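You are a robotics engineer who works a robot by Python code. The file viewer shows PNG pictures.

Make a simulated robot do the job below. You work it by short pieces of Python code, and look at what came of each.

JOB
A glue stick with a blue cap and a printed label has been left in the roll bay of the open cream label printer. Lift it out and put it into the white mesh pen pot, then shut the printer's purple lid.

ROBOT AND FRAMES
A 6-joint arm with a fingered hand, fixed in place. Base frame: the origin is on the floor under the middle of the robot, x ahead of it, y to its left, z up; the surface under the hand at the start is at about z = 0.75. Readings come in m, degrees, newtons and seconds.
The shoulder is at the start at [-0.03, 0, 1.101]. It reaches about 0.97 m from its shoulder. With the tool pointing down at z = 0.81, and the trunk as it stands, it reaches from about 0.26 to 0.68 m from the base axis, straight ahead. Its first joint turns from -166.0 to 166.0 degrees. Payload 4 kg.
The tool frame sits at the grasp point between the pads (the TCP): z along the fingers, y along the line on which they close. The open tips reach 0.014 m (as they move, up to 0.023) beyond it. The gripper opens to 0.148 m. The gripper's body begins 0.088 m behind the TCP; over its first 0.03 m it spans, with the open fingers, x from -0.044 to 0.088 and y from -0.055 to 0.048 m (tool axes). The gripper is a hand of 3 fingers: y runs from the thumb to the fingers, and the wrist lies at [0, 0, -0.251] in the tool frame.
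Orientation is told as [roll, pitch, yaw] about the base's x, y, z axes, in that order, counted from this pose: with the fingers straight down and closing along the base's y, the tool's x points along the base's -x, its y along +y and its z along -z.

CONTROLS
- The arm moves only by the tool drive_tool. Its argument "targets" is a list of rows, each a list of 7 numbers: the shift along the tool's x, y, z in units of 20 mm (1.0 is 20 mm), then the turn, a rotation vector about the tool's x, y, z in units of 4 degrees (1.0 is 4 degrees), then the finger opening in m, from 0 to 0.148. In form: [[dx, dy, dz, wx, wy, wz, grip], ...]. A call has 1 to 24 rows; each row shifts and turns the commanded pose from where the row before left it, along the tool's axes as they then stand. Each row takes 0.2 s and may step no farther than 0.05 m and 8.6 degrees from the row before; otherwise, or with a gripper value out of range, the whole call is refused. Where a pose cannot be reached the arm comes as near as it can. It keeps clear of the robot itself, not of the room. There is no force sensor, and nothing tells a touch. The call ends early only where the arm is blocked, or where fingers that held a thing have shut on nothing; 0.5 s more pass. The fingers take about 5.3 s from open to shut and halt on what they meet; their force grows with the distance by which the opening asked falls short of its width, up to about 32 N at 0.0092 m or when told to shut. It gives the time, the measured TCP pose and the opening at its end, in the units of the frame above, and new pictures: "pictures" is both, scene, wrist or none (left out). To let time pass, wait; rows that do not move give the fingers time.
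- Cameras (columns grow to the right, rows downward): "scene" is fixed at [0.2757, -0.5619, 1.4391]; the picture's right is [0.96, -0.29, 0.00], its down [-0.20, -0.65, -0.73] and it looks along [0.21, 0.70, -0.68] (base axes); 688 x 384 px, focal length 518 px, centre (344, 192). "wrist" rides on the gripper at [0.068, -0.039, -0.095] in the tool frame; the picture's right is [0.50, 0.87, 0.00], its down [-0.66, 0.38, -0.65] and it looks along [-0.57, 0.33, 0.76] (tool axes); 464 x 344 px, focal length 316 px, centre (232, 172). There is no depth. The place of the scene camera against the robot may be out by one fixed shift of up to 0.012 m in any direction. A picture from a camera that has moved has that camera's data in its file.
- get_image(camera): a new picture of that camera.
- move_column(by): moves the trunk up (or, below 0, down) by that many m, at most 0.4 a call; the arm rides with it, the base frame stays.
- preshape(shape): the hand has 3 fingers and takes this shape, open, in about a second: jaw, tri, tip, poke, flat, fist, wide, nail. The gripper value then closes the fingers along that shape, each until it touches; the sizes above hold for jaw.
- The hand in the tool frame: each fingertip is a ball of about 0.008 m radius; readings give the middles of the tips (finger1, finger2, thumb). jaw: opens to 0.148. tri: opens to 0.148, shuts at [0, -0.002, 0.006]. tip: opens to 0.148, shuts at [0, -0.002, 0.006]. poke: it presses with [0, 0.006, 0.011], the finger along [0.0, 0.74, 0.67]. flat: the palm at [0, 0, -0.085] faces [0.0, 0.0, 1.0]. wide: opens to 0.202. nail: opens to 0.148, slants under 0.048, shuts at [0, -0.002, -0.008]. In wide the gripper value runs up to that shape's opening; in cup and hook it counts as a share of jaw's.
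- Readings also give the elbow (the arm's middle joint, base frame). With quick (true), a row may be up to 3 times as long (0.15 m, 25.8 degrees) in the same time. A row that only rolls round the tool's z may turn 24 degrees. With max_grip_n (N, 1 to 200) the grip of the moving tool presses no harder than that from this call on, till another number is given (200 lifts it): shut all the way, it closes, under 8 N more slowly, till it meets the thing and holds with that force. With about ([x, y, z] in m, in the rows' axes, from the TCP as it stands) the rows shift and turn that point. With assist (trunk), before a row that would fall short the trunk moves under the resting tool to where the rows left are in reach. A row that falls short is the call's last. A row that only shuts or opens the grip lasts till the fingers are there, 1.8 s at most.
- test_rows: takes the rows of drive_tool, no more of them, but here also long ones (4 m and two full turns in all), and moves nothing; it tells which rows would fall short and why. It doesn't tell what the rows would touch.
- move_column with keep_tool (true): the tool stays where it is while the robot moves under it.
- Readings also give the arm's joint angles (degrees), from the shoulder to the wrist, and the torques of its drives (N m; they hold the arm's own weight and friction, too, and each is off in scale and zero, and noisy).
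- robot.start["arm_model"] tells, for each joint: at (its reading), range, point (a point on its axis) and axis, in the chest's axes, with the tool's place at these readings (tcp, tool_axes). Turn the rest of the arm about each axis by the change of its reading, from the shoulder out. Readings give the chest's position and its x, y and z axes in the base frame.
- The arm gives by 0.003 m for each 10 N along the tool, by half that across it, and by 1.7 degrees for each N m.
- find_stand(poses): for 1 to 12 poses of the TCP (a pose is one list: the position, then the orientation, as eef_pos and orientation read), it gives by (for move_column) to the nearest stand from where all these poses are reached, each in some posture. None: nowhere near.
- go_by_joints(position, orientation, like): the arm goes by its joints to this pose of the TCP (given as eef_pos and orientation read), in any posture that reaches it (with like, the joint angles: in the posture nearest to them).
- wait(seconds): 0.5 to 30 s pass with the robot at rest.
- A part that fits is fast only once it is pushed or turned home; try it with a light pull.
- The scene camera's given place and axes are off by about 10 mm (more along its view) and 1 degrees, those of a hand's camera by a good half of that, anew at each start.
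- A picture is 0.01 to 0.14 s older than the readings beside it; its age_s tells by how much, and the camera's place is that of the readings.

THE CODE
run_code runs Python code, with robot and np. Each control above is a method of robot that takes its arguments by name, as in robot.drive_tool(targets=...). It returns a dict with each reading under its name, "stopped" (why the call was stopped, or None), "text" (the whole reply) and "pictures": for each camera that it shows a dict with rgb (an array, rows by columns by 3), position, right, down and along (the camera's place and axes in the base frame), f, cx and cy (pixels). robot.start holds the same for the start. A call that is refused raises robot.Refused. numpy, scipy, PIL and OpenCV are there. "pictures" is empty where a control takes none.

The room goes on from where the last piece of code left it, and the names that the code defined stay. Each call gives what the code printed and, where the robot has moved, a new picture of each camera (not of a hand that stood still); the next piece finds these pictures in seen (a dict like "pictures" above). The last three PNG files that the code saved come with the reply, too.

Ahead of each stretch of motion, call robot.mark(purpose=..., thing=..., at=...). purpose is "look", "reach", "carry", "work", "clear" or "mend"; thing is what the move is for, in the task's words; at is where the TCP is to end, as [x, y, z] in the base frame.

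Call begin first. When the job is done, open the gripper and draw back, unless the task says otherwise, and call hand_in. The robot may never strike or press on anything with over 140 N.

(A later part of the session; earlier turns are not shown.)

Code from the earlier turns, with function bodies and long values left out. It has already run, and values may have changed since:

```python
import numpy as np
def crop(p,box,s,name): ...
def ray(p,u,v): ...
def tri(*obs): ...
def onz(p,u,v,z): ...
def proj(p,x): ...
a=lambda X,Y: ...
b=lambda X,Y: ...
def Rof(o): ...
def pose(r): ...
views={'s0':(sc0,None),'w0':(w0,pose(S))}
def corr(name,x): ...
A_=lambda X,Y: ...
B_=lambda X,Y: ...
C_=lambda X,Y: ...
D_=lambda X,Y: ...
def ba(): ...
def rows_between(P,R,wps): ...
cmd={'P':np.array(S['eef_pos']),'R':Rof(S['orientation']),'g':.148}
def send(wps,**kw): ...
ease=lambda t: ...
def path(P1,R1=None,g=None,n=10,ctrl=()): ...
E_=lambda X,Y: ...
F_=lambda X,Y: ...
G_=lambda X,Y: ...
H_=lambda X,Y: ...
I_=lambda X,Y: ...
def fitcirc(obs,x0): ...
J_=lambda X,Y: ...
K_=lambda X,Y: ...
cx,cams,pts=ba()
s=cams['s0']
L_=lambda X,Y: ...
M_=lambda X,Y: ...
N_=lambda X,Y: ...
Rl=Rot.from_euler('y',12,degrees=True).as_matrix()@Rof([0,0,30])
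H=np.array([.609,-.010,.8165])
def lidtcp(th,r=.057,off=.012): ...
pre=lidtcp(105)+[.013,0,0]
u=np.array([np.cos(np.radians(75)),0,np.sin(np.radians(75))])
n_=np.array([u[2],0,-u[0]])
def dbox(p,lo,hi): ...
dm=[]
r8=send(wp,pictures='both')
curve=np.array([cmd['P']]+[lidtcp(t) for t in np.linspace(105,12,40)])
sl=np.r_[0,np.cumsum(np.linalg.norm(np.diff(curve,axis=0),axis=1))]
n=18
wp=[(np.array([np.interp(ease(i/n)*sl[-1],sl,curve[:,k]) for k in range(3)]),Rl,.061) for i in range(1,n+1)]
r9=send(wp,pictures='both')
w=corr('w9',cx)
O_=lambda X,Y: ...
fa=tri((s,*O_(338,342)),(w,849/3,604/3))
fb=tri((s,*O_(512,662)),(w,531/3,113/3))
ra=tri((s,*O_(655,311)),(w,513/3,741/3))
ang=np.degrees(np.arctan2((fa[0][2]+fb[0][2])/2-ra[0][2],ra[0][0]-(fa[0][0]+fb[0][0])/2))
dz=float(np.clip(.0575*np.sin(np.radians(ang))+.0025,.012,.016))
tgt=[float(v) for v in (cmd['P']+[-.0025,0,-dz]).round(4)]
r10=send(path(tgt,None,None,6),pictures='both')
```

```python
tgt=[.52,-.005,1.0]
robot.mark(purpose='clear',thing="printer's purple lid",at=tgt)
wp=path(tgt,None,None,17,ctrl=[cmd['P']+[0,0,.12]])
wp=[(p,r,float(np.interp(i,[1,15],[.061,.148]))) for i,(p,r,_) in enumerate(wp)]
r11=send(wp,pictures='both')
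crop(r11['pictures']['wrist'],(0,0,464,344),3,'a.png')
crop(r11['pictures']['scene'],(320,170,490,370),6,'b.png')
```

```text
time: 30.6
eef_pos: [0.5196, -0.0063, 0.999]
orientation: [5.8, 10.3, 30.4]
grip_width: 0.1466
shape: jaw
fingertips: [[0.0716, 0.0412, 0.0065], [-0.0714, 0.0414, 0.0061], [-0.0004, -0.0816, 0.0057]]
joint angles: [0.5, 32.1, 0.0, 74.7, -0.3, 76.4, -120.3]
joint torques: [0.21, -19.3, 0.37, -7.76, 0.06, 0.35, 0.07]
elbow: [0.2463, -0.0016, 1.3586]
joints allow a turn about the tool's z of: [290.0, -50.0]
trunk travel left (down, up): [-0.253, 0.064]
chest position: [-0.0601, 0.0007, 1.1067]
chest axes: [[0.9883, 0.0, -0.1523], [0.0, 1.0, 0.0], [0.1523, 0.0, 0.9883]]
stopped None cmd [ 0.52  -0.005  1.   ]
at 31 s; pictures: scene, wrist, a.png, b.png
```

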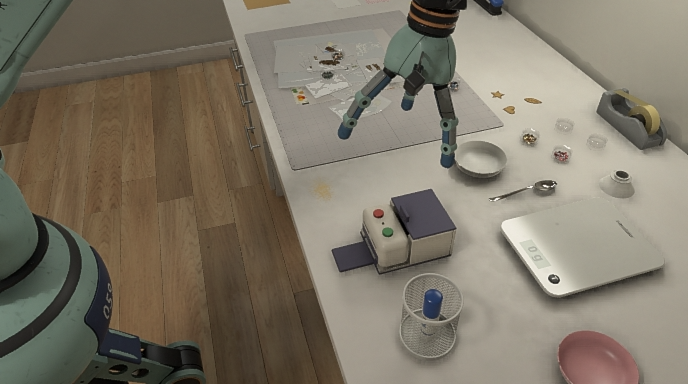

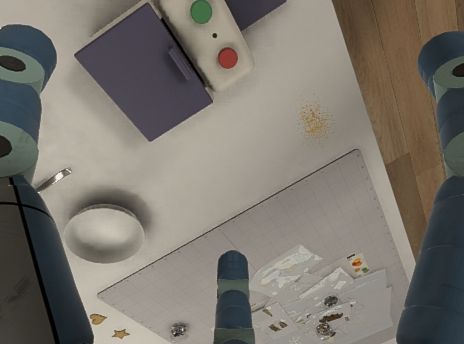

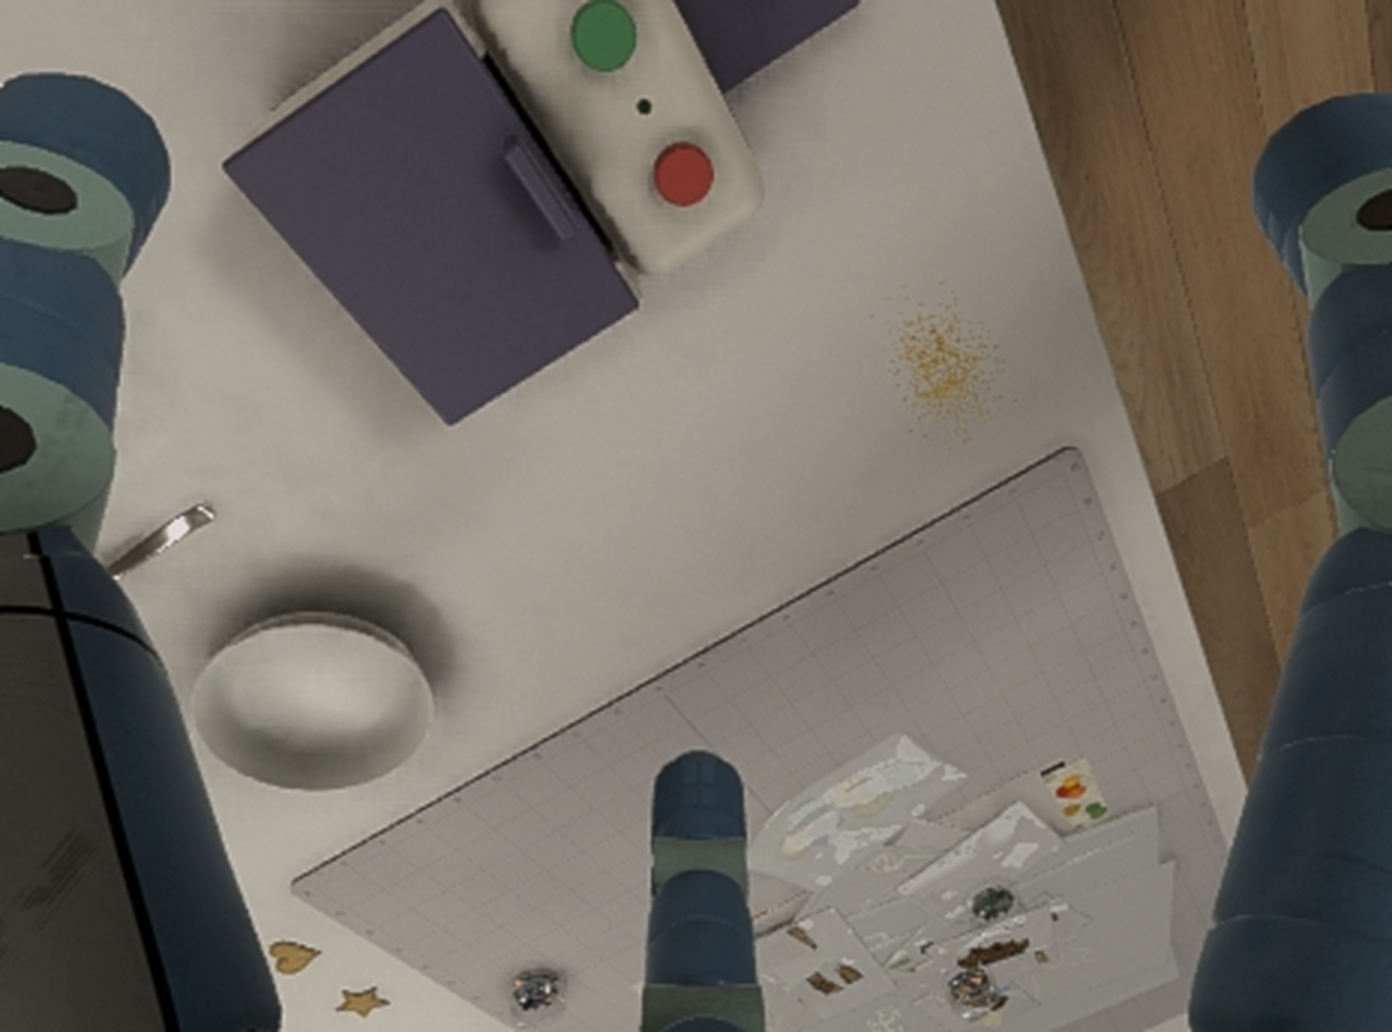

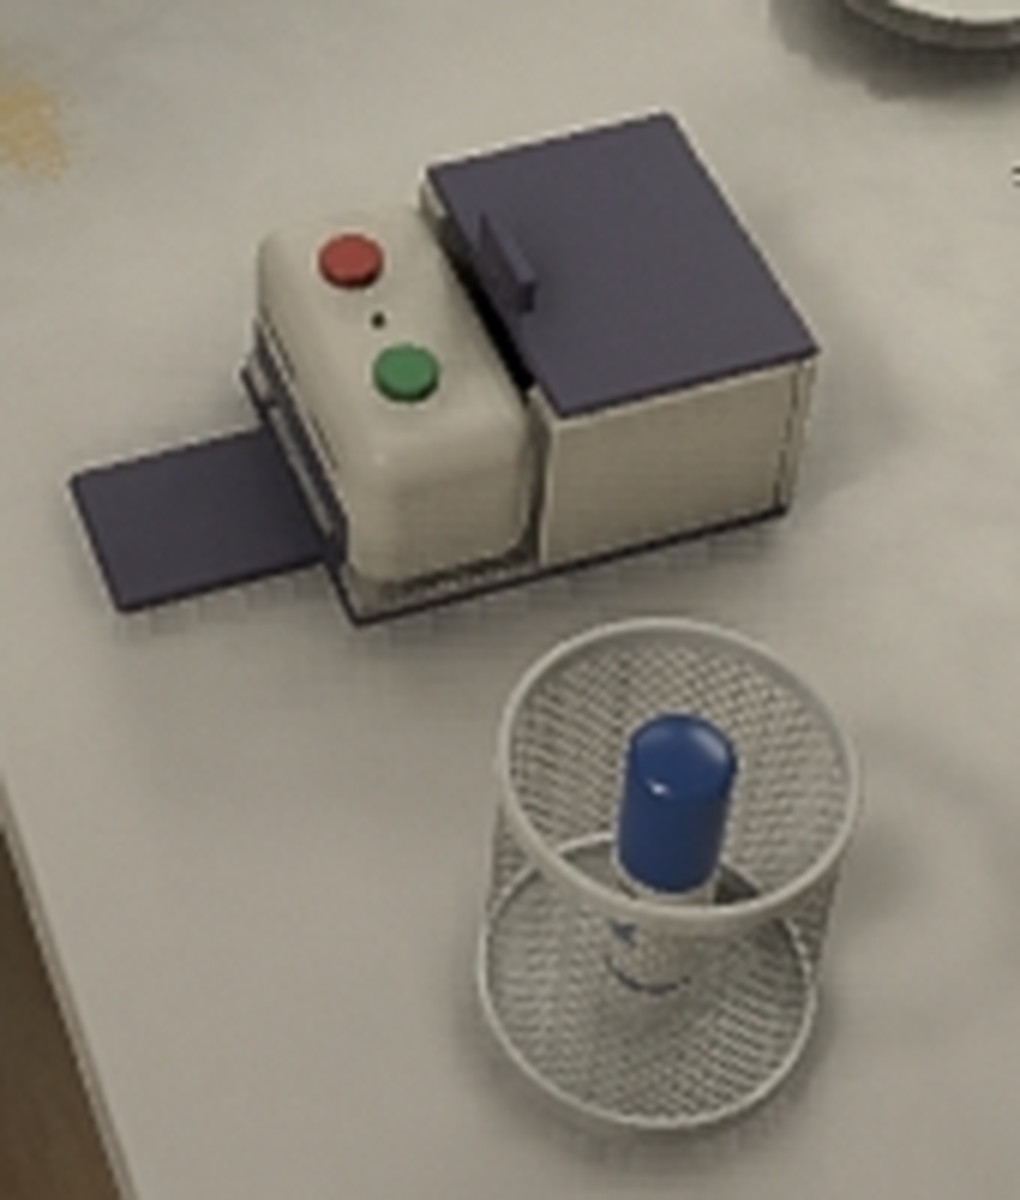

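Request:
hand_in()

```text
Handed in.
```

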